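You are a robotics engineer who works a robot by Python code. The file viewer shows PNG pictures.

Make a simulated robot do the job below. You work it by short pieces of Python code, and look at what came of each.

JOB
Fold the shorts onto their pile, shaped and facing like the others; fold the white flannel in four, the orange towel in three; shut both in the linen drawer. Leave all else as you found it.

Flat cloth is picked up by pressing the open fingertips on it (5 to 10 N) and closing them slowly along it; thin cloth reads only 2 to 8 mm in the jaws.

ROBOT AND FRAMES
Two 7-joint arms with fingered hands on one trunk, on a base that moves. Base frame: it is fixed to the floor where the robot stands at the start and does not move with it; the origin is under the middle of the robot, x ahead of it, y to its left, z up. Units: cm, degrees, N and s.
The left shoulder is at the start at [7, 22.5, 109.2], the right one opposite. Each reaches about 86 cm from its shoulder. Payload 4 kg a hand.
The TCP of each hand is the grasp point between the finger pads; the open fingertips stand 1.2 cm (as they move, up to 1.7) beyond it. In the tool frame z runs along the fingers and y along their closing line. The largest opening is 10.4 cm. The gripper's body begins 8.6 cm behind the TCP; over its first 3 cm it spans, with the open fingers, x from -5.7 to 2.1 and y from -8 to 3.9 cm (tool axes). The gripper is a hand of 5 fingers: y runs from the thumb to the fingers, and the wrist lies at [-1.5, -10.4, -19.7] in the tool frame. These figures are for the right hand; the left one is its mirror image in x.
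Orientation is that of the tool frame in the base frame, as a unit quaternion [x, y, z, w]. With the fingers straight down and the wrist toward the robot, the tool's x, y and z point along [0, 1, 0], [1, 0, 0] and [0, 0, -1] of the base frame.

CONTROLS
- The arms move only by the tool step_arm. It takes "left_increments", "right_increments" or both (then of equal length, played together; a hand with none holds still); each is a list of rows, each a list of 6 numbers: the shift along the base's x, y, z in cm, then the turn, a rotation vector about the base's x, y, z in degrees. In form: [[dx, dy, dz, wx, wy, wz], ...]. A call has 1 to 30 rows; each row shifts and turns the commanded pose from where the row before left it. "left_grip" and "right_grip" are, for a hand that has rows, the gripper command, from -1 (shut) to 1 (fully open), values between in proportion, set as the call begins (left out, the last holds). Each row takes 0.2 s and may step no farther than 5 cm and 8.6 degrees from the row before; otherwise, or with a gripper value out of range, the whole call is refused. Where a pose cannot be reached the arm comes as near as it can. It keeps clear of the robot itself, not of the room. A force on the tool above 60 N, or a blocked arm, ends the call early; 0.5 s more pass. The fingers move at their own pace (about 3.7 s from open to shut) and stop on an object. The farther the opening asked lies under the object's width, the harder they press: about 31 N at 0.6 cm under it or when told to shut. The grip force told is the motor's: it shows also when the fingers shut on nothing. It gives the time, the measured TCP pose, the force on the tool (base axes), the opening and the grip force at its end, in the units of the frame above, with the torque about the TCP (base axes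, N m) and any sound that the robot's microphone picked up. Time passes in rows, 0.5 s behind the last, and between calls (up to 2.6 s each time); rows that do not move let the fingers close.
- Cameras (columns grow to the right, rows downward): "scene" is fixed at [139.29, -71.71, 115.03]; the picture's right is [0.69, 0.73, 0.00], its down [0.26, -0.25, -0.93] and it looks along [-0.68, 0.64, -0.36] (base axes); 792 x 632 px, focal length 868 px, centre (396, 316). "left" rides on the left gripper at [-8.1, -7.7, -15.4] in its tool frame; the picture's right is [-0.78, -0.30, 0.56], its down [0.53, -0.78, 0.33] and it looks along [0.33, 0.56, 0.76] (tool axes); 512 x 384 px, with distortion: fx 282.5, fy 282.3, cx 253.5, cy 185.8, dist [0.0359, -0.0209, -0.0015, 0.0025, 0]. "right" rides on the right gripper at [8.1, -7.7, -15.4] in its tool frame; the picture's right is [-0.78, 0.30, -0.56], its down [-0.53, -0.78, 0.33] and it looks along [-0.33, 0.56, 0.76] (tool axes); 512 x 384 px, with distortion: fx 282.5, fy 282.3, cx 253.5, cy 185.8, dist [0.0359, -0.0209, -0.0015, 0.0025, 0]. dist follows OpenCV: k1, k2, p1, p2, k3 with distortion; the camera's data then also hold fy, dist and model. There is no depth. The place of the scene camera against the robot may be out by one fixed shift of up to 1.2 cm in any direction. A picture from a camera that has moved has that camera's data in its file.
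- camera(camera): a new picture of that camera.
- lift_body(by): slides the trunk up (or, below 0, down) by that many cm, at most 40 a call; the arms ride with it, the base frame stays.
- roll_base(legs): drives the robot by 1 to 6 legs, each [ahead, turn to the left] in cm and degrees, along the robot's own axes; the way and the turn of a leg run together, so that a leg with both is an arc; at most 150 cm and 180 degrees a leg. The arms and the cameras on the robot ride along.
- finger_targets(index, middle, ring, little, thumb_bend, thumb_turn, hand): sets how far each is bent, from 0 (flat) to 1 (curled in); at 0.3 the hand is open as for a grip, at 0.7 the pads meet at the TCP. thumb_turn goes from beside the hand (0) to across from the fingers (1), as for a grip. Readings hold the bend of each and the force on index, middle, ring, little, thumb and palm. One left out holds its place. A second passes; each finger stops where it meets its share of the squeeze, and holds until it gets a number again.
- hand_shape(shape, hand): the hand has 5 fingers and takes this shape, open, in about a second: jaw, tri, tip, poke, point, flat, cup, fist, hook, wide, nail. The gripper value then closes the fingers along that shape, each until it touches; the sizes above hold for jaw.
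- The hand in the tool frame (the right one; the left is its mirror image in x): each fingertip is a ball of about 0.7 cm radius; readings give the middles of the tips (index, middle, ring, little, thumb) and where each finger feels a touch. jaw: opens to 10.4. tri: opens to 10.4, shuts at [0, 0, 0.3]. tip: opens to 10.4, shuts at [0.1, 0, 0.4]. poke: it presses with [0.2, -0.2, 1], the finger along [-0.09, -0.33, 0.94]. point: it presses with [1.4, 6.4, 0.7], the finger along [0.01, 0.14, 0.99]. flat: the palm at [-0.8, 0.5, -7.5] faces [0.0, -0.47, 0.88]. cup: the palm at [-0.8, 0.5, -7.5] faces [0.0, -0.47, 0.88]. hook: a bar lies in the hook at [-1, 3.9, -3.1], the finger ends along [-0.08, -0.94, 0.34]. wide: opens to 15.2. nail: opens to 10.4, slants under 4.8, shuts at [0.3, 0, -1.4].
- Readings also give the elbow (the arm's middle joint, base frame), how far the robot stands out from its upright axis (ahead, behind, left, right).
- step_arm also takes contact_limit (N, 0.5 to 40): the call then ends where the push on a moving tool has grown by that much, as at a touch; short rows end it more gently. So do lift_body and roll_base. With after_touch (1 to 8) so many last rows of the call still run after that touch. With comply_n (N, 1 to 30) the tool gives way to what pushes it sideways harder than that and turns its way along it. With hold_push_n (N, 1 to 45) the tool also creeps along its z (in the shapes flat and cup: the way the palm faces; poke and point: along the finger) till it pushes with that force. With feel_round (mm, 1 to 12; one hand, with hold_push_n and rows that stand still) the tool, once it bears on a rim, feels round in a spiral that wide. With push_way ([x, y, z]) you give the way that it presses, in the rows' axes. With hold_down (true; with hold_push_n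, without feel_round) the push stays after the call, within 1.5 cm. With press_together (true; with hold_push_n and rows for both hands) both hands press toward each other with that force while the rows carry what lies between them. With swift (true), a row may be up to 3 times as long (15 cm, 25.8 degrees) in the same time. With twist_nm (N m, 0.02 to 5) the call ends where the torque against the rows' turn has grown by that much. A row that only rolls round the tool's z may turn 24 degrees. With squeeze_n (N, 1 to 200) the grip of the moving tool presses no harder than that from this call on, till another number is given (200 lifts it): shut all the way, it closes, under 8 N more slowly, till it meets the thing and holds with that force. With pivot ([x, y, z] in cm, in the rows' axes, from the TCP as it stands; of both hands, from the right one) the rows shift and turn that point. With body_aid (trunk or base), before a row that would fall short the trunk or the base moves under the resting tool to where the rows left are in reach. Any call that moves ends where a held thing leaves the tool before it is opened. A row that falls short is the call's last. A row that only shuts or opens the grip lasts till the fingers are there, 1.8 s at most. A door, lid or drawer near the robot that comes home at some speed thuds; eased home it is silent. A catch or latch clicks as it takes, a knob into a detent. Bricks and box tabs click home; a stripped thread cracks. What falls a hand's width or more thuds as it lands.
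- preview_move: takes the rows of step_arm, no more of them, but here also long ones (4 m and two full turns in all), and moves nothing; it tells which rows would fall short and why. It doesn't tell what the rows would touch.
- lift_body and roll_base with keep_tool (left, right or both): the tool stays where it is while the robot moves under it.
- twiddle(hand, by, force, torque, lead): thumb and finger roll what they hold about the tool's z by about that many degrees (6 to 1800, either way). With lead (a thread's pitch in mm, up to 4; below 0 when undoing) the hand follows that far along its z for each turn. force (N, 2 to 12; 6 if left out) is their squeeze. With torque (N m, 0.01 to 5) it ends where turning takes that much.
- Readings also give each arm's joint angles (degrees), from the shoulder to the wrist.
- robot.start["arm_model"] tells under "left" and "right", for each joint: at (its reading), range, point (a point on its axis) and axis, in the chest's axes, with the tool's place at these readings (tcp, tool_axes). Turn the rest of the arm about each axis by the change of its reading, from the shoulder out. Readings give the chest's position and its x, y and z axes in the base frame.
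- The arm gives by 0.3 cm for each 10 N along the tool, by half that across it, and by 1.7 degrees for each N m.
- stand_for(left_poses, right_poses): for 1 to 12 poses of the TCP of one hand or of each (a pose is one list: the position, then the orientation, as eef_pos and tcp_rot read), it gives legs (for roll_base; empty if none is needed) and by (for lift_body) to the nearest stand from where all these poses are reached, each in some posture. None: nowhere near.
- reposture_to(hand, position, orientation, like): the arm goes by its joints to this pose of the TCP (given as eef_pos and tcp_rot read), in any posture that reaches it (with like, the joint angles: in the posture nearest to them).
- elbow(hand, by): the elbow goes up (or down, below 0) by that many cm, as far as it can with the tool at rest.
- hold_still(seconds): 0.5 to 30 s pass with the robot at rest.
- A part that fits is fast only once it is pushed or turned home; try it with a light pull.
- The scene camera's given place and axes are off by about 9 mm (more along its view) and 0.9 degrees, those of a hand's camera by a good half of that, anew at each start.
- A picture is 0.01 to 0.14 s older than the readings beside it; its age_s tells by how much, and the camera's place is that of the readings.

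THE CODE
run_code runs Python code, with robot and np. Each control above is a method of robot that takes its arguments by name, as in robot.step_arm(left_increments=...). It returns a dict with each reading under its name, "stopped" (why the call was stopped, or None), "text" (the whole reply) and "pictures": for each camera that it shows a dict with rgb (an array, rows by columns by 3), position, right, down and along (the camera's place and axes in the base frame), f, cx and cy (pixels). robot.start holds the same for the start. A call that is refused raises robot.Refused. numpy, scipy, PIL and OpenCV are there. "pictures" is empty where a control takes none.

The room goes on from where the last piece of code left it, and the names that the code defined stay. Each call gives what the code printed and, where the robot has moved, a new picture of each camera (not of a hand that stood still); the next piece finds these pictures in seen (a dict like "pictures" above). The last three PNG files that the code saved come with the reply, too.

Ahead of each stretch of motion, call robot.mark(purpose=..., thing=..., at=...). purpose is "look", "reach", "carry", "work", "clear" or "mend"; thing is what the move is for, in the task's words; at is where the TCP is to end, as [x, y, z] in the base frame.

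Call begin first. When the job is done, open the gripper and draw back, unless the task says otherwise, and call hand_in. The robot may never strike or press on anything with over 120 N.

Request:
begin()

```text
The code runs in /workdir/runs/start0.
time: 0.0
left_eef_pos: [62.75, 3.85, 102.38]
left_tcp_rot: [0.707, 0.707, -0.001, 0.001]
left_ft_force: [0.0, 0.0, 0.0]
left_torque: [0.0, 0.0, 0.0]
left_gripper_width: 10.36
left_finger_force: 0.0
left_shape: jaw
left_bend: [0.3, 0.3, 0.3, 0.3, 0.3, 0.97]
left_finger forces: [0.1, 0.1, 0.0, 0.0, 0.1, 0.0]
left_fingertips: [[-0.58, 5.75, 0.32], [1.12, 5.89, 0.39], [2.92, 5.95, 0.08], [4.27, 5.67, -1.87], [-0.02, -5.92, 0.19]]
left_joint angles: [88.0, 16.7, -63.6, 84.4, 51.5, -97.1, 56.4]
left_elbow: [39.1, 30.3, 109.0]
right_eef_pos: [40.71, -43.4, 99.85]
right_tcp_rot: [0.707, 0.707, -0.001, -0.001]
right_ft_force: [0.0, 0.0, 0.0]
right_torque: [0.0, 0.0, 0.0]
right_gripper_width: 10.36
right_finger_force: 0.1
right_shape: jaw
right_bend: [0.3, 0.3, 0.3, 0.3, 0.3, 0.97]
right_finger forces: [0.1, 0.0, 0.1, 0.0, 0.1, 0.1]
right_fingertips: [[0.61, 5.85, 0.31], [-1.08, 5.9, 0.41], [-2.8, 5.9, -0.01], [-4.34, 5.71, -1.87], [-0.06, -5.92, 0.18]]
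right_joint angles: [33.0, 119.2, -29.8, 123.4, 100.7, -47.3, 22.2]
right_elbow: [0.2, -51.8, 122.9]
trunk travel left (down, up): [-58.7, 35.3]
robot x, y, heading: [-0.5, 0.03, -0.2]
stands out: [70.0, 27.0, 38.0, 59.0]
chest position: [0.02, -0.02, 109.21]
chest axes: [[1.0, 0.0, -0.0001], [0.0, 1.0, 0.0001], [0.0001, -0.0001, 1.0]]
at 0 s; pictures: scene, right, left
```

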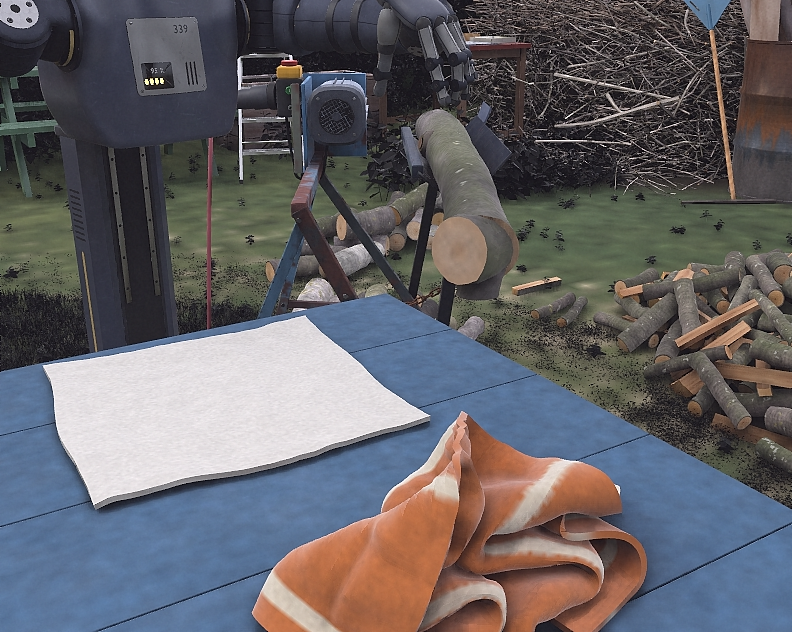

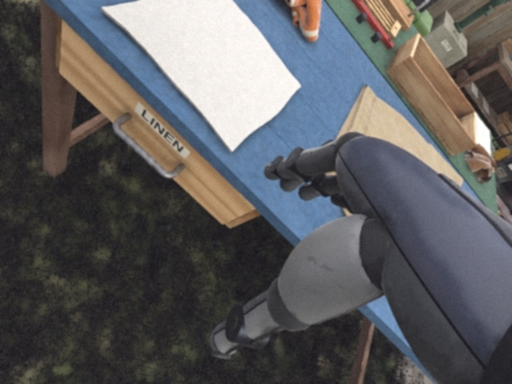

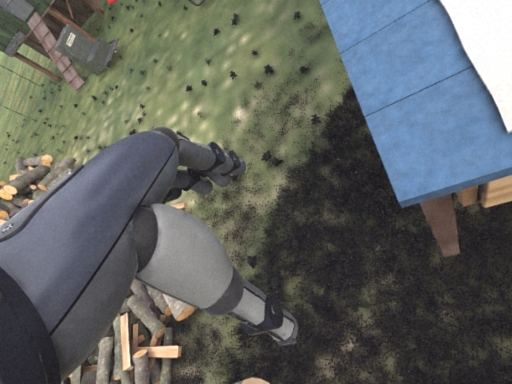

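```python
import numpy as np, cv2
from PIL import Image
print(robot.start.keys())
for k,p in robot.start['pictures'].items():
    print(k,{a:(b if a!='rgb' else b.shape) for a,b in p.items()})
print(robot.start['arm_model'])
for k in ['left','right','scene']:
    im=Image.fromarray(robot.start['pictures'][k]['rgb']); im.resize((im.width*2,im.height*2),Image.LANCZOS).save(f's_{k}.png')
```

```text
dict_keys(['stopped', 'text', 'time', 'left_eef_pos', 'left_tcp_rot', 'left_ft_force', 'left_torque', 'left_gripper_width', 'left_finger_force', 'left_shape', 'left_bend', 'left_finger forces', 'left_fingertips', 'left_joint angles', 'left_elbow', 'right_eef_pos', 'right_tcp_rot', 'right_ft_force', 'right_torque', 'right_gripper_width', 'right_finger_force', 'right_shape', 'right_bend', 'right_finger forces', 'right_fingertips', 'right_joint angles', 'right_elbow', 'trunk travel left (down, up)', 'robot x, y, heading', 'stands out', 'chest position', 'chest axes', 'pictures', 'arm_model'])
scene {'position': array([139.29, -71.71, 115.03]), 'right': array([0.6862, 0.7274, 0.    ]), 'down': array([ 0.2649, -0.2498, -0.9314]), 'along': array([-0.6775,  0.6391, -0.3641]), 'f': 868.2, 'cx': 396.0, 'cy': 316.0, 'age_s': 0.04, 'rgb': (632, 792, 3)}
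right {'position': array([ 33.08, -35.31, 115.25]), 'right': array([ 0.2965, -0.7769,  0.5555]), 'down': array([-0.7764, -0.5348, -0.3335]), 'along': array([ 0.5561, -0.3325, -0.7618]), 'f': 282.5, 'cx': 253.5, 'cy': 185.8, 'fy': 282.3, 'dist': array([ 0.0359, -0.0209, -0.0015,  0.0025,  0.    ]), 'model': 'radial', 'age_s': 0.023, 'rgb': (384, 512, 3)}
left {'position': array([ 55.15,  -4.21, 117.84]), 'right': array([-0.2954, -0.7761, -0.5572]), 'down': array([-0.7769,  0.5345, -0.3328]), 'along': array([ 0.5561,  0.3345, -0.7609]), 'f': 282.5, 'cx': 253.5, 'cy': 185.8, 'fy': 282.3, 'dist': array([ 0.0359, -0.0209, -0.0015,  0.0025,  0.    ]), 'model': 'radial', 'age_s': 0.037, 'rgb': (384, 512, 3)}
{'left': {'at': [87.98, 16.68, -63.65, 84.41, 51.52, -97.06, 56.43], 'range': [[-66.0, 170.0], [-23.0, 147.0], [-147.0, 147.0], [2.0, 144.0], [-164.0, 164.0], [-115.0, 115.0], [-172.0, 172.0]], 'point': [[6.98, 15.52, 0.01], [6.98, 22.52, 0.0], [16.46, 25.36, -0.33], [39.12, 30.27, -0.24], [44.59, 22.81, 3.87], [52.27, 5.4, 12.92], [55.58, 5.39, 8.53]], 'axis': [[0.0, -1.0, 0.0001], [0.035, 0.0001, 0.9994], [-0.9573, -0.287, 0.0336], [0.0959, -0.4254, -0.8999], [-0.3645, 0.8263, -0.4294], [-0.6654, -0.5537, -0.5007], [-0.6017, 0.0008, 0.7987]], 'slides': [False, False, False, False, False, False, False], 'tcp': [62.72, 3.87, -6.8], 'tool_axes': [[-0.0003, 1.0, -0.0012], [1.0, 0.0003, -0.0001], [-0.0001, -0.0012, -1.0]]}, 'right': {'at': [33.02, 119.18, -29.75, 123.36, 100.71, -47.29, 22.19], 'range': [[-66.0, 170.0], [-23.0, 147.0], [-147.0, 147.0], [2.0, 144.0], [-164.0, 164.0], [-115.0, 115.0], [-172.0, 172.0]], 'point': [[6.98, -15.48, 0.01], [6.98, -22.48, 0.01], [4.35, -31.13, 4.06], [0.14, -51.78, 13.73], [10.19, -50.74, 13.21], [30.25, -44.88, 10.41], [33.56, -44.88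, 6.01]], 'axis': [[0.0, -1.0, 0.0001], [-0.8384, -0.0001, -0.5451], [-0.2658, -0.873, 0.4089], [0.0029, 0.4235, 0.9059], [0.9513, 0.278, -0.1329], [0.3022, -0.9259, 0.2267], [0.6012, 0.0006, -0.7991]], 'slides': [False, False, False, False, False, False, False], 'tcp': [40.68, -43.37, -9.32], 'tool_axes': [[-0.0004, 1.0, 0.0004], [1.0, 0.0004, -0.0008], [-0.0008, 0.0004, -1.0]]}}
at 0 s; pictures: s_left.png, s_right.png, s_scene.png
```

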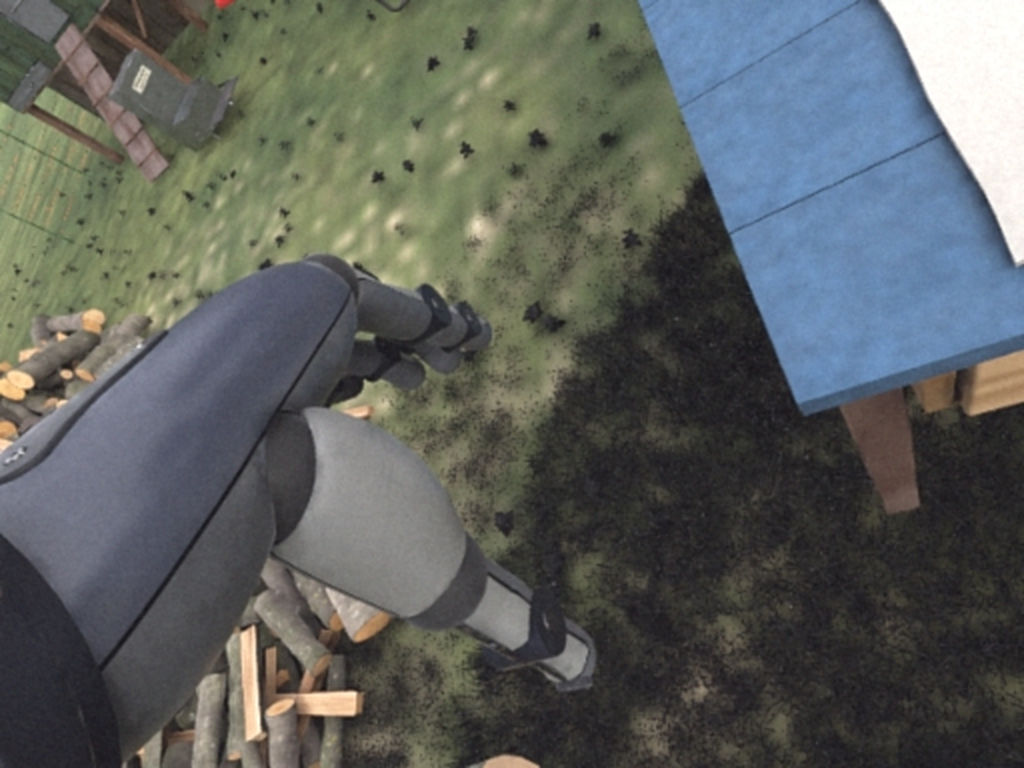

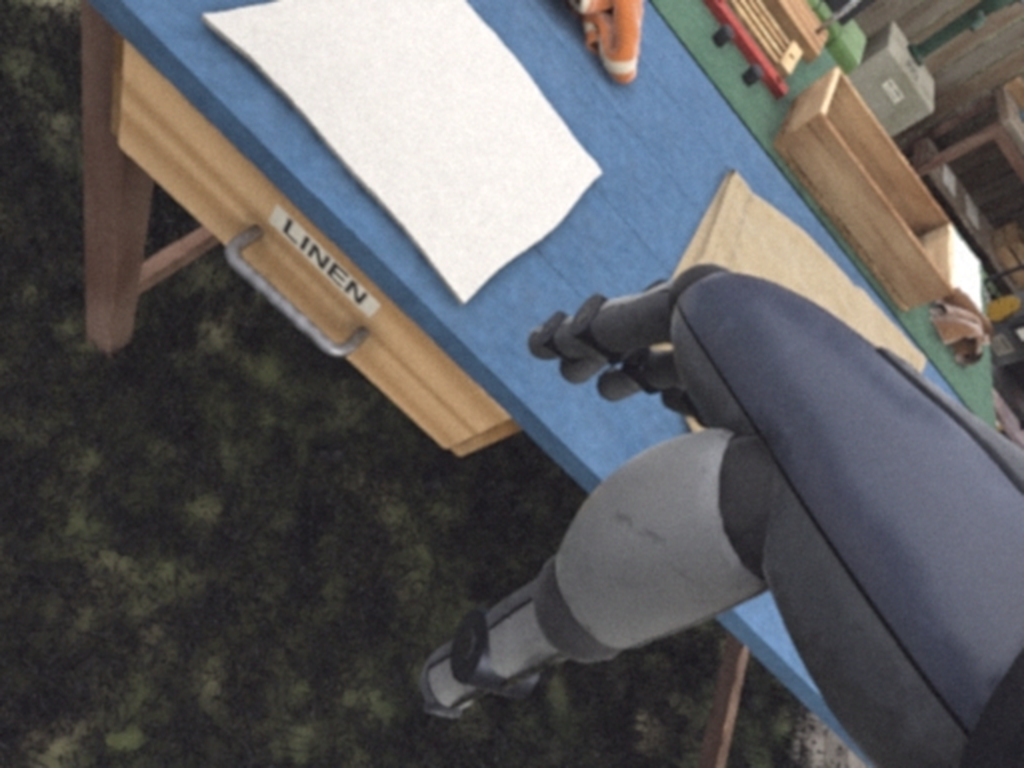

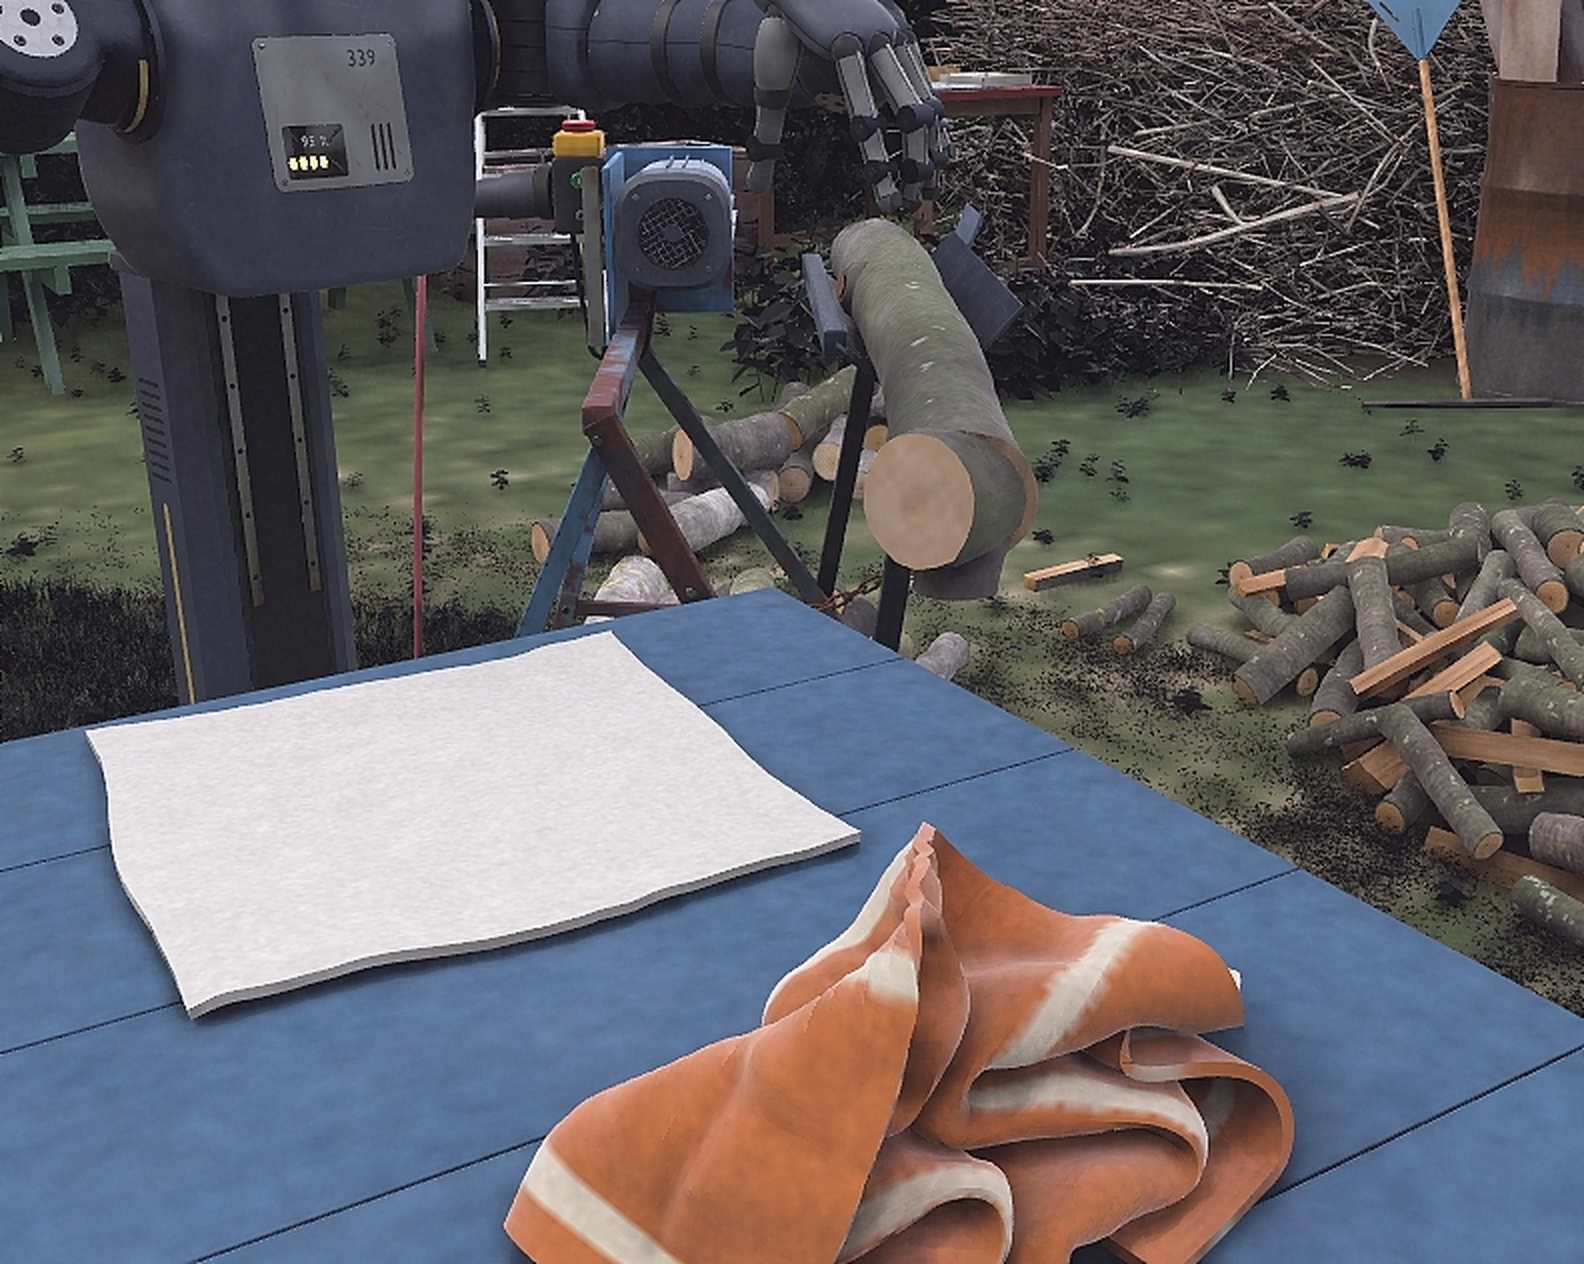

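```python
from scipy.spatial.transform import Rotation as Rot
np.set_printoptions(precision=2,suppress=True,linewidth=160)
def Kof(p): return np.array([[p['f'],0,p['cx']],[0,p.get('fy',p['f']),p['cy']],[0,0,1.]])
def Rof(p): return np.array([p['right'],p['down'],p['along']])
def ray(p,u,v):
    d=np.array(p.get('dist',np.zeros(5)),float)
    n=cv2.undistortPoints(np.array([[[u,v]]],float),Kof(p),d)[0,0]
    r=Rof(p).T@np.array([n[0],n[1],1.]); return np.array(p['position'],float),r/np.linalg.norm(r)
def onz(p,u,v,z):
    o,r=ray(p,u,v); return o+r*(z-o[2])/r[2]
def onx(p,u,v,x):
    o,r=ray(p,u,v); return o+r*(x-o[0])/r[0]
def tri(*obs):
    A=np.zeros((3,3));b=np.zeros(3);L=[]
    for p,u,v in obs:
        o,r=ray(p,u,v);M=np.eye(3)-np.outer(r,r);A+=M;b+=M@o;L.append((o,M))
    x=np.linalg.solve(A,b); return x,[round(float(np.linalg.norm(M@(x-o))),2) for o,M in L]
def proj(p,P):
    P=np.atleast_2d(np.array(P,float)); c=(P-p['position'])@Rof(p).T
    uv,_=cv2.projectPoints(c,np.zeros(3),np.zeros(3),Kof(p),np.array(p.get('dist',np.zeros(5)),float))
    return uv[:,0,:],c[:,2]
def topview(p,z,x0,x1,y0,y1,s=10,grid=True,name=None):
    # picture up = +x, picture left = +y
    H=int((x1-x0)*s);W=int((y1-y0)*s)
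    xs=x1-(np.arange(H)+.5)/s; ys=y1-(np.arange(W)+.5)/s
    X,Y=np.meshgrid(xs,ys,indexing='ij'); P=np.stack([X,Y,np.full_like(X,z)],-1).reshape(-1,3)
    c=(P-p['position'])@Rof(p).T; d=np.maximum(c[:,2],1e-3); a=c[:,0]/d;b=c[:,1]/d; r2=a*a+b*b
    k=np.array(p.get('dist',np.zeros(5)),float); f=1+k[0]*r2+k[1]*r2*r2
    a2=a*f+2*k[2]*a*b+k[3]*(r2+2*a*a); b2=b*f+k[2]*(r2+2*b*b)+2*k[3]*a*b
    u=a2*p['f']+p['cx']; v=b2*p.get('fy',p['f'])+p['cy']; bad=(c[:,2]<1)|(r2>2.0); u[bad]=-9;v[bad]=-9
    im=cv2.remap(p['rgb'],u.reshape(H,W).astype('f4'),v.reshape(H,W).astype('f4'),cv2.INTER_CUBIC)
    if grid:
        ov=im.copy()
        for x in range(int(np.ceil(x0/10))*10,int(x1)+1,10):
            r=int((x1-x)*s); cv2.line(ov,(0,r),(W,r),(255,255,0),1)
        for y in range(int(np.ceil(y0/10))*10,int(y1)+1,10):
            cc=int((y1-y)*s); cv2.line(ov,(cc,0),(cc,H),(255,255,0),1)
        im=cv2.addWeighted(ov,.45,im,.55,0)
        for x in range(int(np.ceil(x0/10))*10,int(x1)+1,10):
            cv2.putText(im,str(x),(2,int((x1-x)*s)-2),0,.45,(255,0,0),1)
        for y in range(int(np.ceil(y0/10))*10,int(y1)+1,10):
            cv2.putText(im,str(y),(int((y1-y)*s)+2,12),0,.45,(255,0,0),1)
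    if name: Image.fromarray(im).save(name)
    return im
def big(p,name,s=2,box=None):
    im=Image.fromarray(p['rgb'])
    if box: im=im.crop(box)
    im.resize((int(im.width*s),int(im.height*s)),Image.LANCZOS).save(name)
S0=robot.start['pictures']; sc,r0,l0=S0['scene'],S0['right'],S0['left']
print('NL',tri((sc,306,316),(r0,102,8),(l0,509,132)))
print('NR',tri((sc,43,365),(r0,232,151)))
print('FR',tri((sc,95,505),(r0,301,86)))
print('tc',tri((sc,386,294),(l0,400,202)))
```

```text
NL (array([ 68.83, -18.49,  80.67]), [0.14, 0.11, 0.2])
NR (array([ 61.62, -44.64,  80.67]), [0.08, 0.08])
FR (array([ 87.69, -52.04,  80.98]), [0.31, 0.31])
tc (array([67.82, -5.58, 79.84]), [0.26, 0.26])
at 0 s; pictures: none, as the robot has not moved
```

```python
topview(r0,80,30,140,-150,10,6,name='t_r.png');topview(sc,80,40,130,-80,10,10,name='t_s.png');topview(l0,80,40,130,-80,10,8,name='t_l.png')
for uv in [(367,86),(462,184),(337,140),(345,215)]: print(onz(r0,*uv,80.5))
```

```text
[110.31 -72.41  80.5 ]
[ 108.45 -122.08   80.5 ]
[ 82.07 -65.56  80.5 ]
[ 65.25 -71.21  80.5 ]
at 0 s; pictures: t_r.png, t_s.png, t_l.png
```

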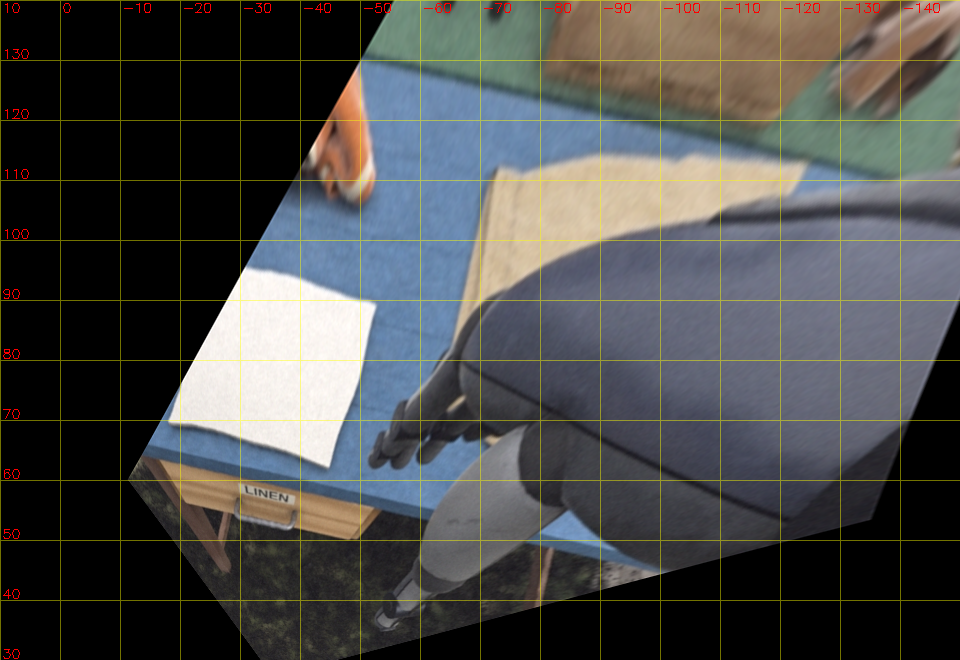

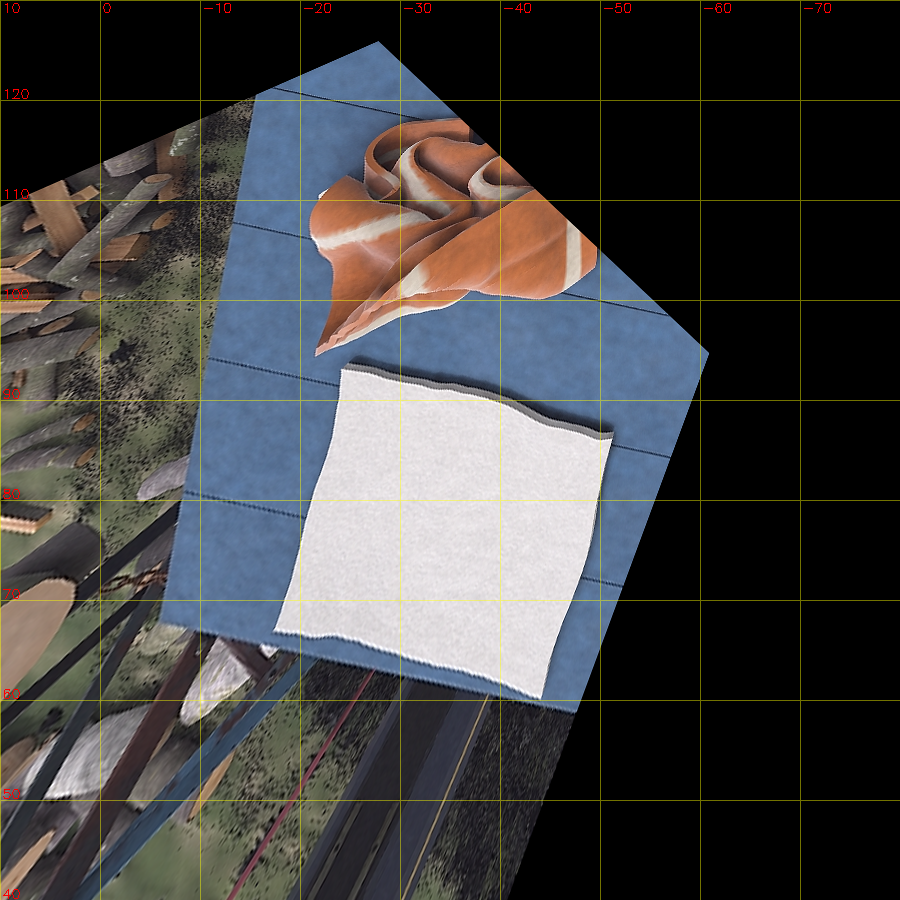

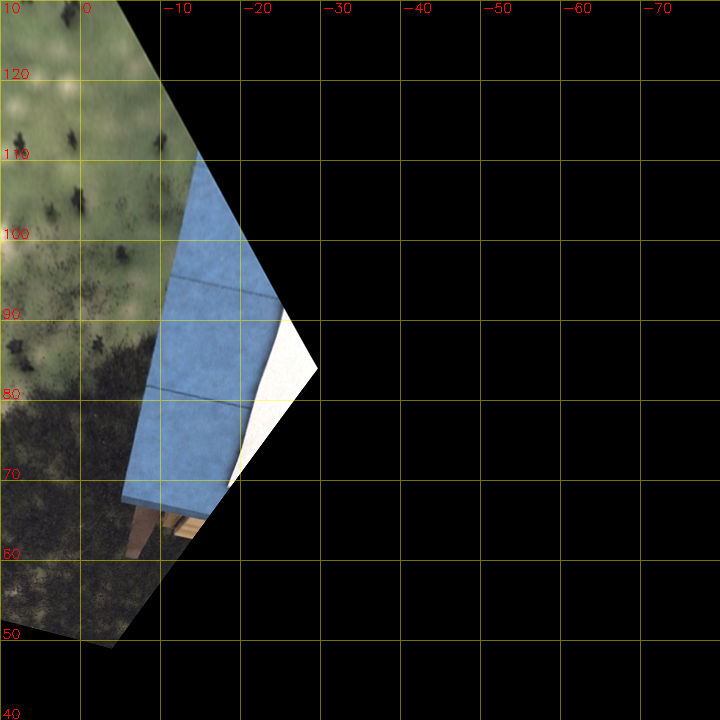

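```python
a=topview(r0,0,-80,160,-260,40,3.3);b=topview(l0,0,-80,160,-60,240,3.3)
Image.fromarray(a).save('f_r.png');Image.fromarray(b).save('f_l.png')
TH=np.radians(-12);U=np.array([np.cos(TH),np.sin(TH),0]);V=np.array([-np.sin(TH),np.cos(TH),0]);Z=np.array([0,0,1.]);T0=np.array([67.8,-5.6,0])
RT=np.array([U,V,Z]).T
def W(a,b,z): return T0+a*U+b*V+z*Z
def Tb(P): return (np.array(P)-T0)@RT
print(Tb(onz(r0,55,175,0)),Tb(onz(r0,372,330,76)),Tb(onz(r0,355,384,0)))
print(tri((sc,462,250),(l0,255,392)))
print(Tb([0,0,0]))
```

```text
[ 4.88 -5.57  0.  ] [ -1.33 -83.57  76.  ] [  18.91 -170.87   -0.  ]
(array([54.19, 23.94, 76.67]), [1.25, 1.25])
[-67.48  -8.62   0.  ]
at 0 s; pictures: f_r.png, f_l.png
```

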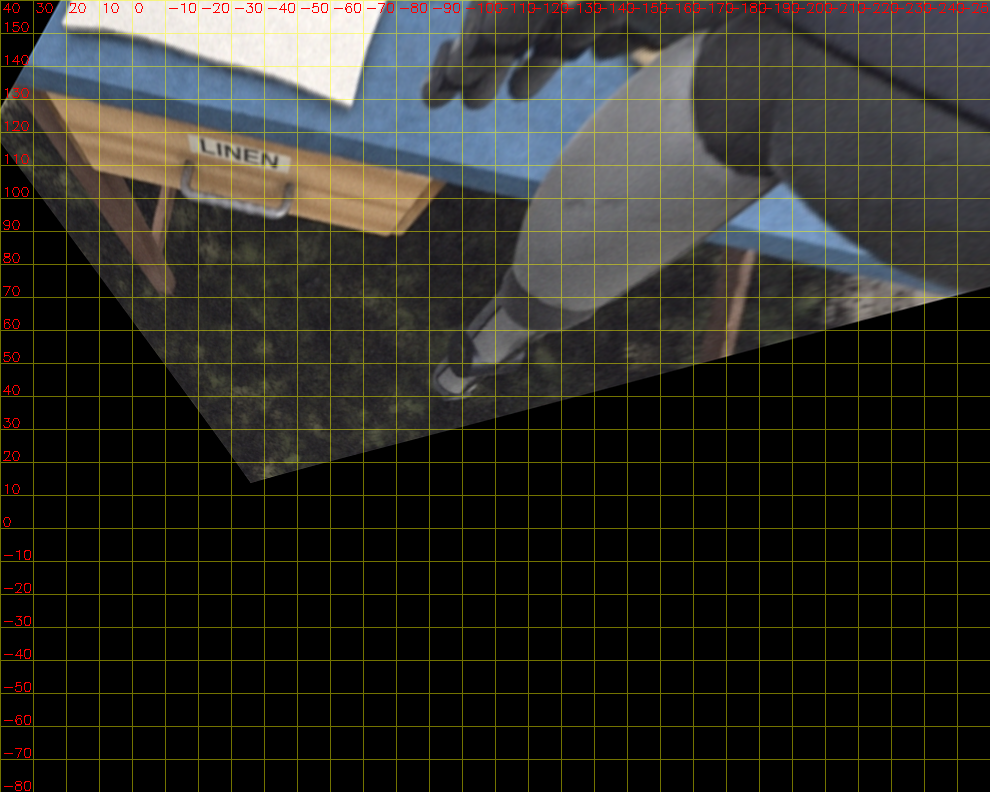

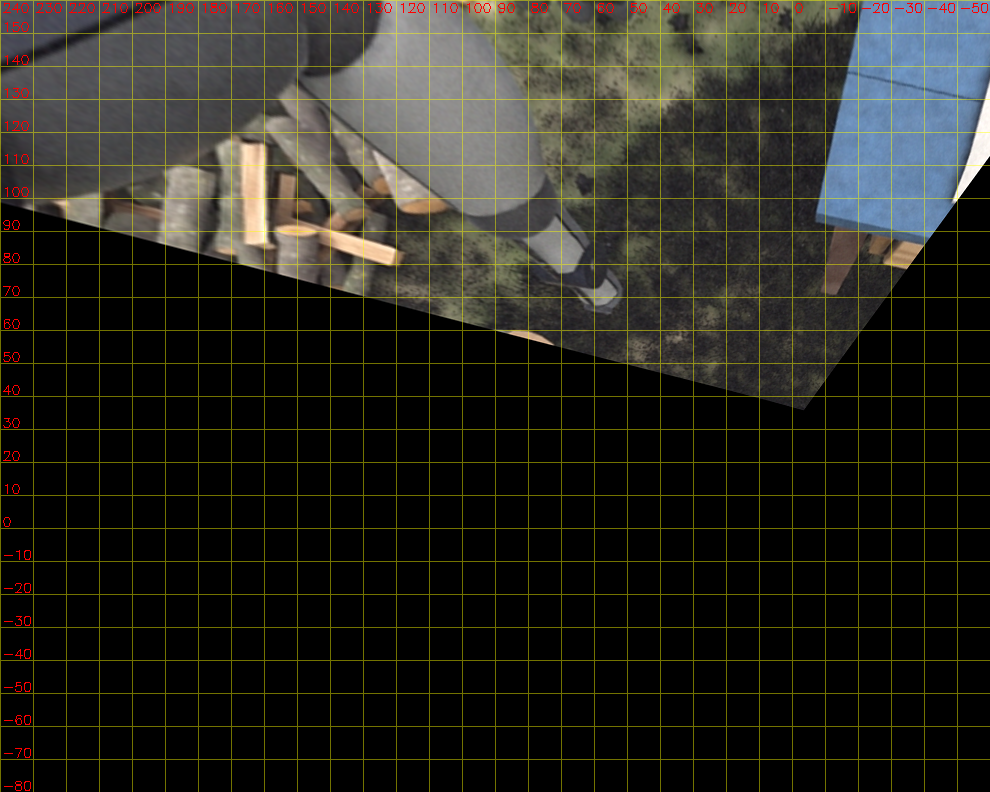

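```python
def show(r,keys=None):
    print('stopped:',r['stopped'],'t',r['time'])
    for h in ['left','right']:
        if h+'_eef_pos' in r:
            print(h,'T',Tb(r[h+'_eef_pos']),'F',np.array(r[h+'_ft_force'])@RT,'w',r[h+'_gripper_width'],'gf',r[h+'_finger_force'],'ff',r[h+'_finger forces'],'q',r[h+'_joint angles'],'elb',Tb(r[h+'_elbow']))
    x,y,hd=r['robot x, y, heading']; print('base T',Tb([x,y,0])[:2],'hd',hd+12,'chest z',r['chest position'][2],'out',r['stands out'])
    for l in r['text'].split('\n'):
        if any(w in l.lower() for w in ['sound','heard','short','thud','click','slip','left the']): print('  >>',l)
robot.mark(purpose='reach',thing='shorts',at=W(30,-85,102).tolist())
R=robot.roll_base(legs=[[0,-80]]); print(R['text']); show(R)
```

```text
time: 3.9
left_eef_pos: [13.6, -61.38, 102.37]
left_tcp_rot: [0.997, 0.078, 0.0, 0.0]
left_ft_force: [0.8, 0.6, -0.5]
left_torque: [-0.12, 0.05, -0.07]
left_gripper_width: 10.36
left_finger_force: 0.0
left_shape: jaw
left_bend: [0.3, 0.3, 0.3, 0.3, 0.3, 0.97]
left_finger forces: [0.1, 0.0, 0.1, 0.1, 0.0, 0.1]
left_fingertips: [[-0.58, 5.75, 0.32], [1.12, 5.89, 0.39], [2.92, 5.95, 0.08], [4.27, 5.67, -1.87], [-0.02, -5.92, 0.19]]
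left_joint angles: [88.0, 16.7, -63.6, 84.4, 51.5, -97.1, 56.4]
left_elbow: [36.0, -34.0, 109.0]
right_eef_pos: [-36.47, -47.0, 99.83]
right_tcp_rot: [0.997, 0.078, 0.0, 0.0]
right_ft_force: [-0.2, 0.3, 0.2]
right_torque: [-0.08, -0.06, 0.07]
right_gripper_width: 10.36
right_finger_force: 0.0
right_shape: jaw
right_bend: [0.3, 0.3, 0.3, 0.3, 0.3, 0.97]
right_finger forces: [0.0, 0.1, 0.1, 0.0, 0.0, 0.1]
right_fingertips: [[0.61, 5.85, 0.31], [-1.08, 5.9, 0.41], [-2.8, 5.9, -0.01], [-4.34, 5.71, -1.87], [-0.06, -5.92, 0.18]]
right_joint angles: [33.0, 119.1, -29.7, 123.4, 100.6, -47.3, 22.3]
right_elbow: [-51.1, -8.3, 122.9]
trunk travel left (down, up): [-58.7, 35.3]
robot x, y, heading: [-0.4, -0.13, -81.2]
stands out: [70.0, 27.0, 38.0, 59.0]
chest position: [0.01, -0.03, 109.21]
chest axes: [[0.1557, -0.9878, -0.0003], [0.9878, 0.1557, 0.0], [0.0001, -0.0003, 1.0]]
stopped: None t 3.9
left T [-41.42 -65.83 102.37] F [ 0.66  0.75 -0.5 ] w 10.36 gf 0.0 ff [0.1, 0.0, 0.1, 0.1, 0.0, 0.1] q [88.0, 16.7, -63.6, 84.4, 51.5, -97.1, 56.4] elb [-25.2  -34.39 109.  ]
right T [-93.38 -62.17  99.83] F [-0.26  0.25  0.2 ] w 10.36 gf 0.0 ff [0.0, 0.1, 0.1, 0.0, 0.0, 0.1] q [33.0, 119.1, -29.7, 123.4, 100.6, -47.3, 22.3] elb [-115.74  -27.36  122.9 ]
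base T [-67.85  -8.83] hd -69.2 chest z 109.21 out [70.0, 27.0, 38.0, 59.0]
at 4 s; pictures: scene, right, left
```

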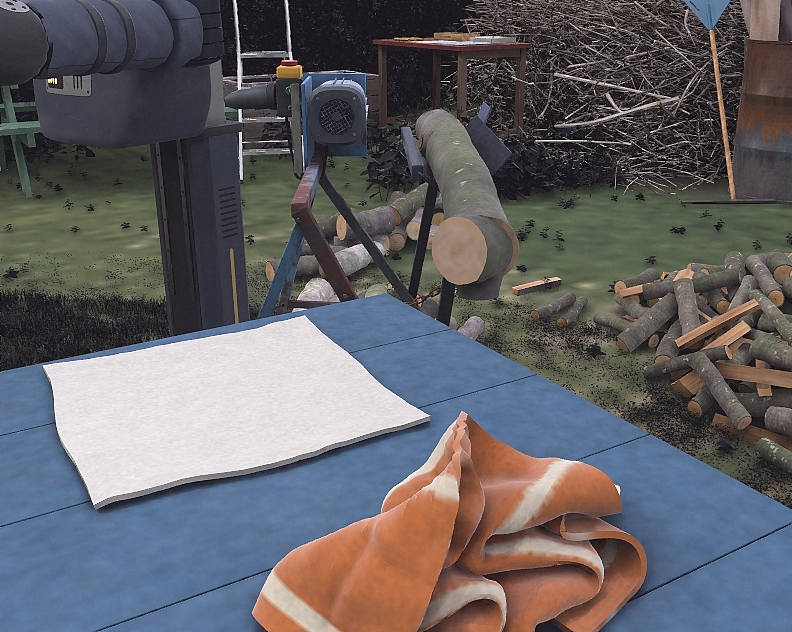

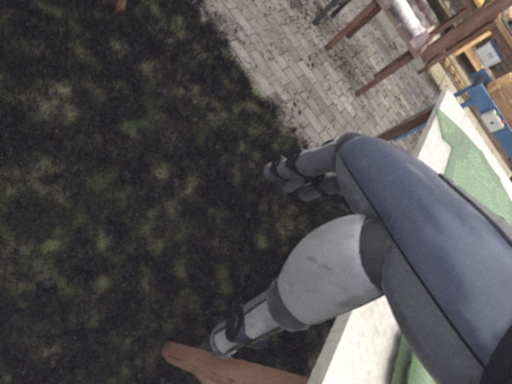

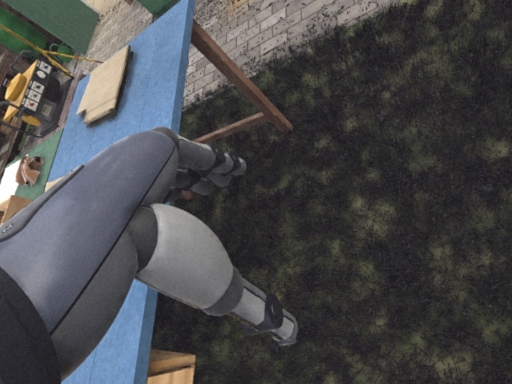

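```python
r1,l1=seen['right'],seen['left']
print('leg',Tb(onz(r1,165,350,0)),'edge',Tb(onz(r1,310,380,80)),Tb(onz(r1,445,92,80)))
print('table leg',Tb(onz(l1,290,130,0)),Tb(onz(r1,120,10,0)))
for uv in [(128,47),(113,110),(85,123),(77,112),(91,72),(193,0),(180,100)]: print(uv,Tb(onz(l1,*uv,81)))
def topT(p,z,a0,a1,b0,b1,s=10,grid=True,name=None):
    q=dict(p); q['position']=Tb(p['position'])
    for k in ['right','down','along']: q[k]=np.array(p[k])@RT
    return topview(q,z,a0,a1,b0,b1,s,grid,name)
topT(l1,81,-20,80,-210,-90,8,name='a.png'); big(l1,'b.png',5,(40,10,200,170))
```

```text
leg [-126.07  -67.97    0.  ] edge [-119.03  -67.42   80.  ] [-121.79 -197.64   80.  ]
table leg [   3.66 -150.26   -0.  ] [   3.71 -151.33    0.  ]
(128, 47) [  28.06 -148.82   81.  ]
(113, 110) [  28.12 -120.8    81.  ]
(85, 123) [  46.23 -122.94   81.  ]
(77, 112) [  56.14 -132.06   81.  ]
(91, 72) [  54.07 -151.4    81.  ]
(193, 0) [  -4.88 -146.85   81.  ]
(180, 100) [  -4.69 -109.55   81.  ]
at 4 s; pictures: a.png, b.png
```

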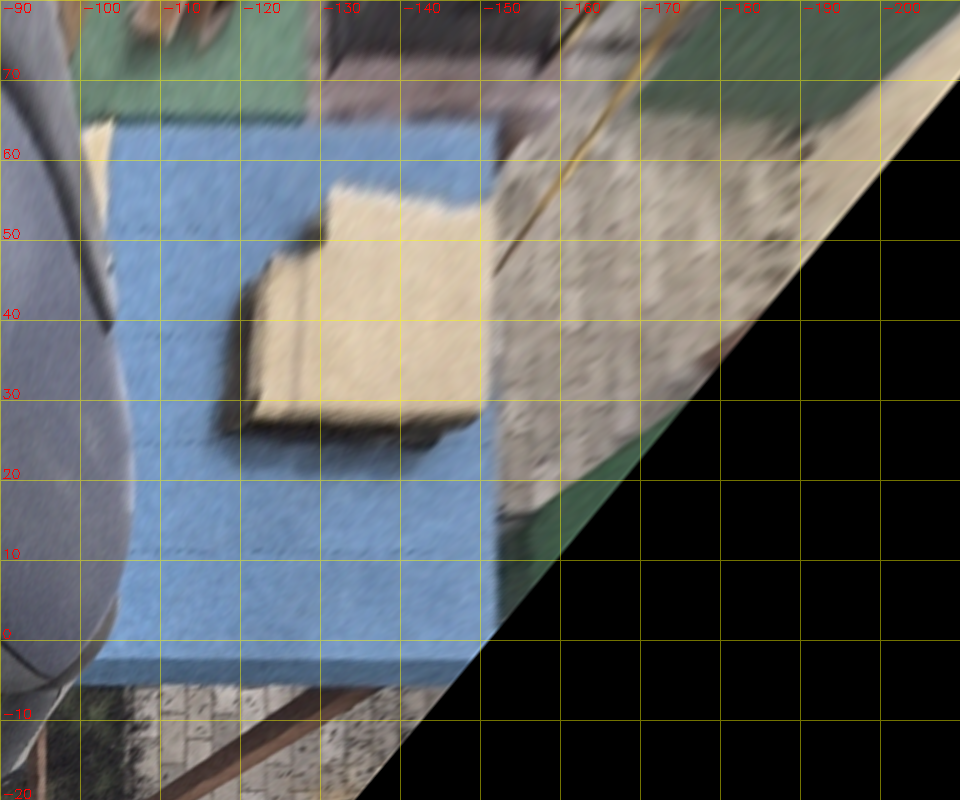

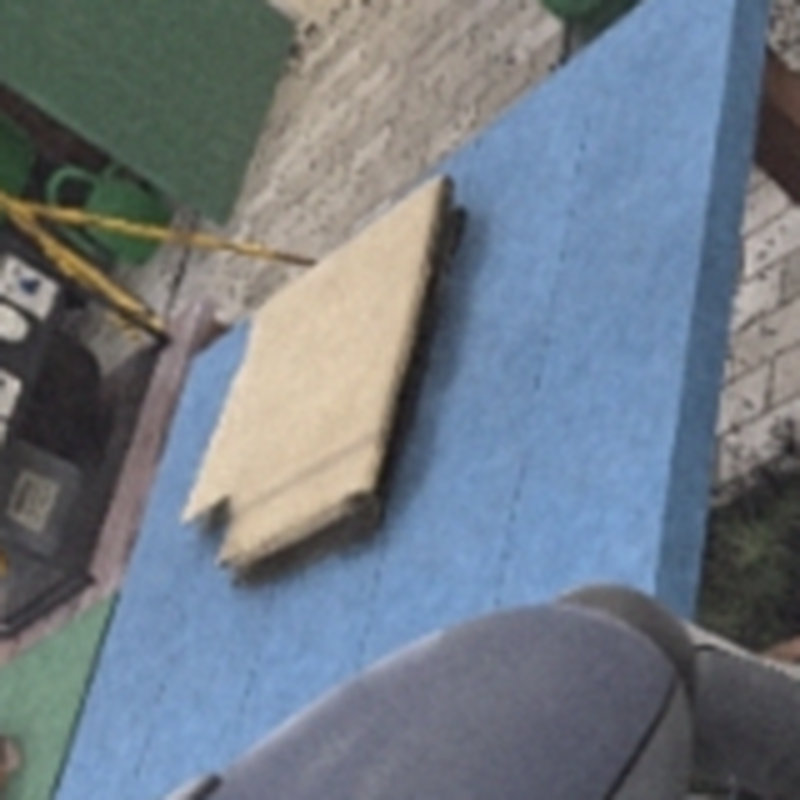

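```python
R=robot.roll_base(legs=[[77,0],[8,68.5]]); show(R)
```

```text
stopped: None t 11.1
left T [ 29.39 -82.41 102.4 ] F [-0.53  0.09 -0.8 ] w 10.36 gf 0.2 ff [0.1, 0.0, 0.0, 0.1, 0.1, 0.0] q [87.9, 16.6, -63.5, 84.4, 51.4, -97.1, 56.4] elb [  6.03 -55.77 108.9 ]
right T [   6.88 -129.42   99.81] F [-0.47  0.31  0.1 ] w 10.36 gf 0.1 ff [0.1, 0.0, 0.0, 0.1, 0.0, 0.0] q [33.0, 119.1, -29.8, 123.4, 100.6, -47.4, 22.2] elb [ -33.76 -137.42  122.9 ]
base T [-33.47 -85.73] hd -0.8000000000000007 chest z 109.21 out [70.0, 27.0, 38.0, 59.0]
at 11 s; pictures: scene, right, left
```

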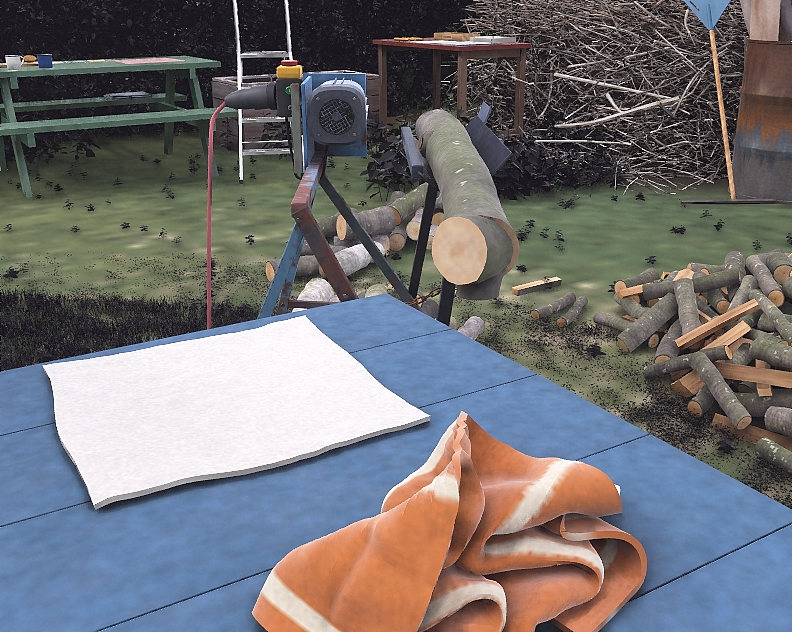

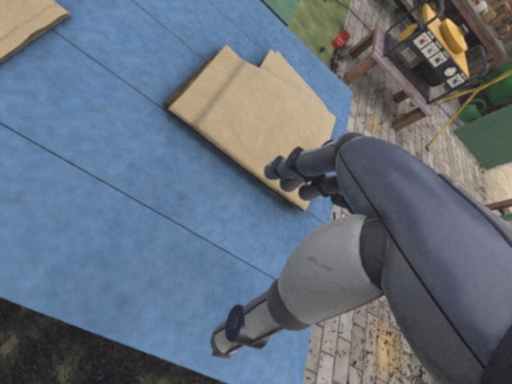

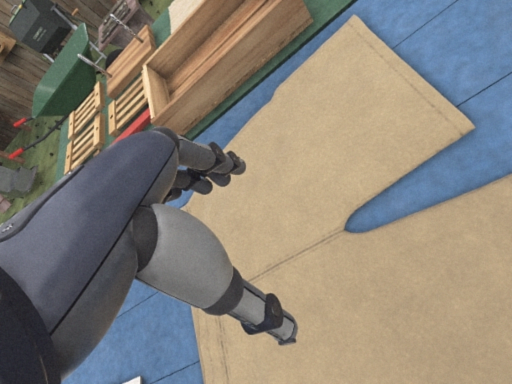

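```python
r2,l2=seen['right'],seen['left']
topT(l2,80.7,0,75,-120,-45,12,name='a.png'); topT(r2,84,5,70,-160,-95,14,name='b.png'); big(r2,'c.png',5,(150,30,350,220))
```

```text
at 11 s; pictures: a.png, b.png, c.png
```

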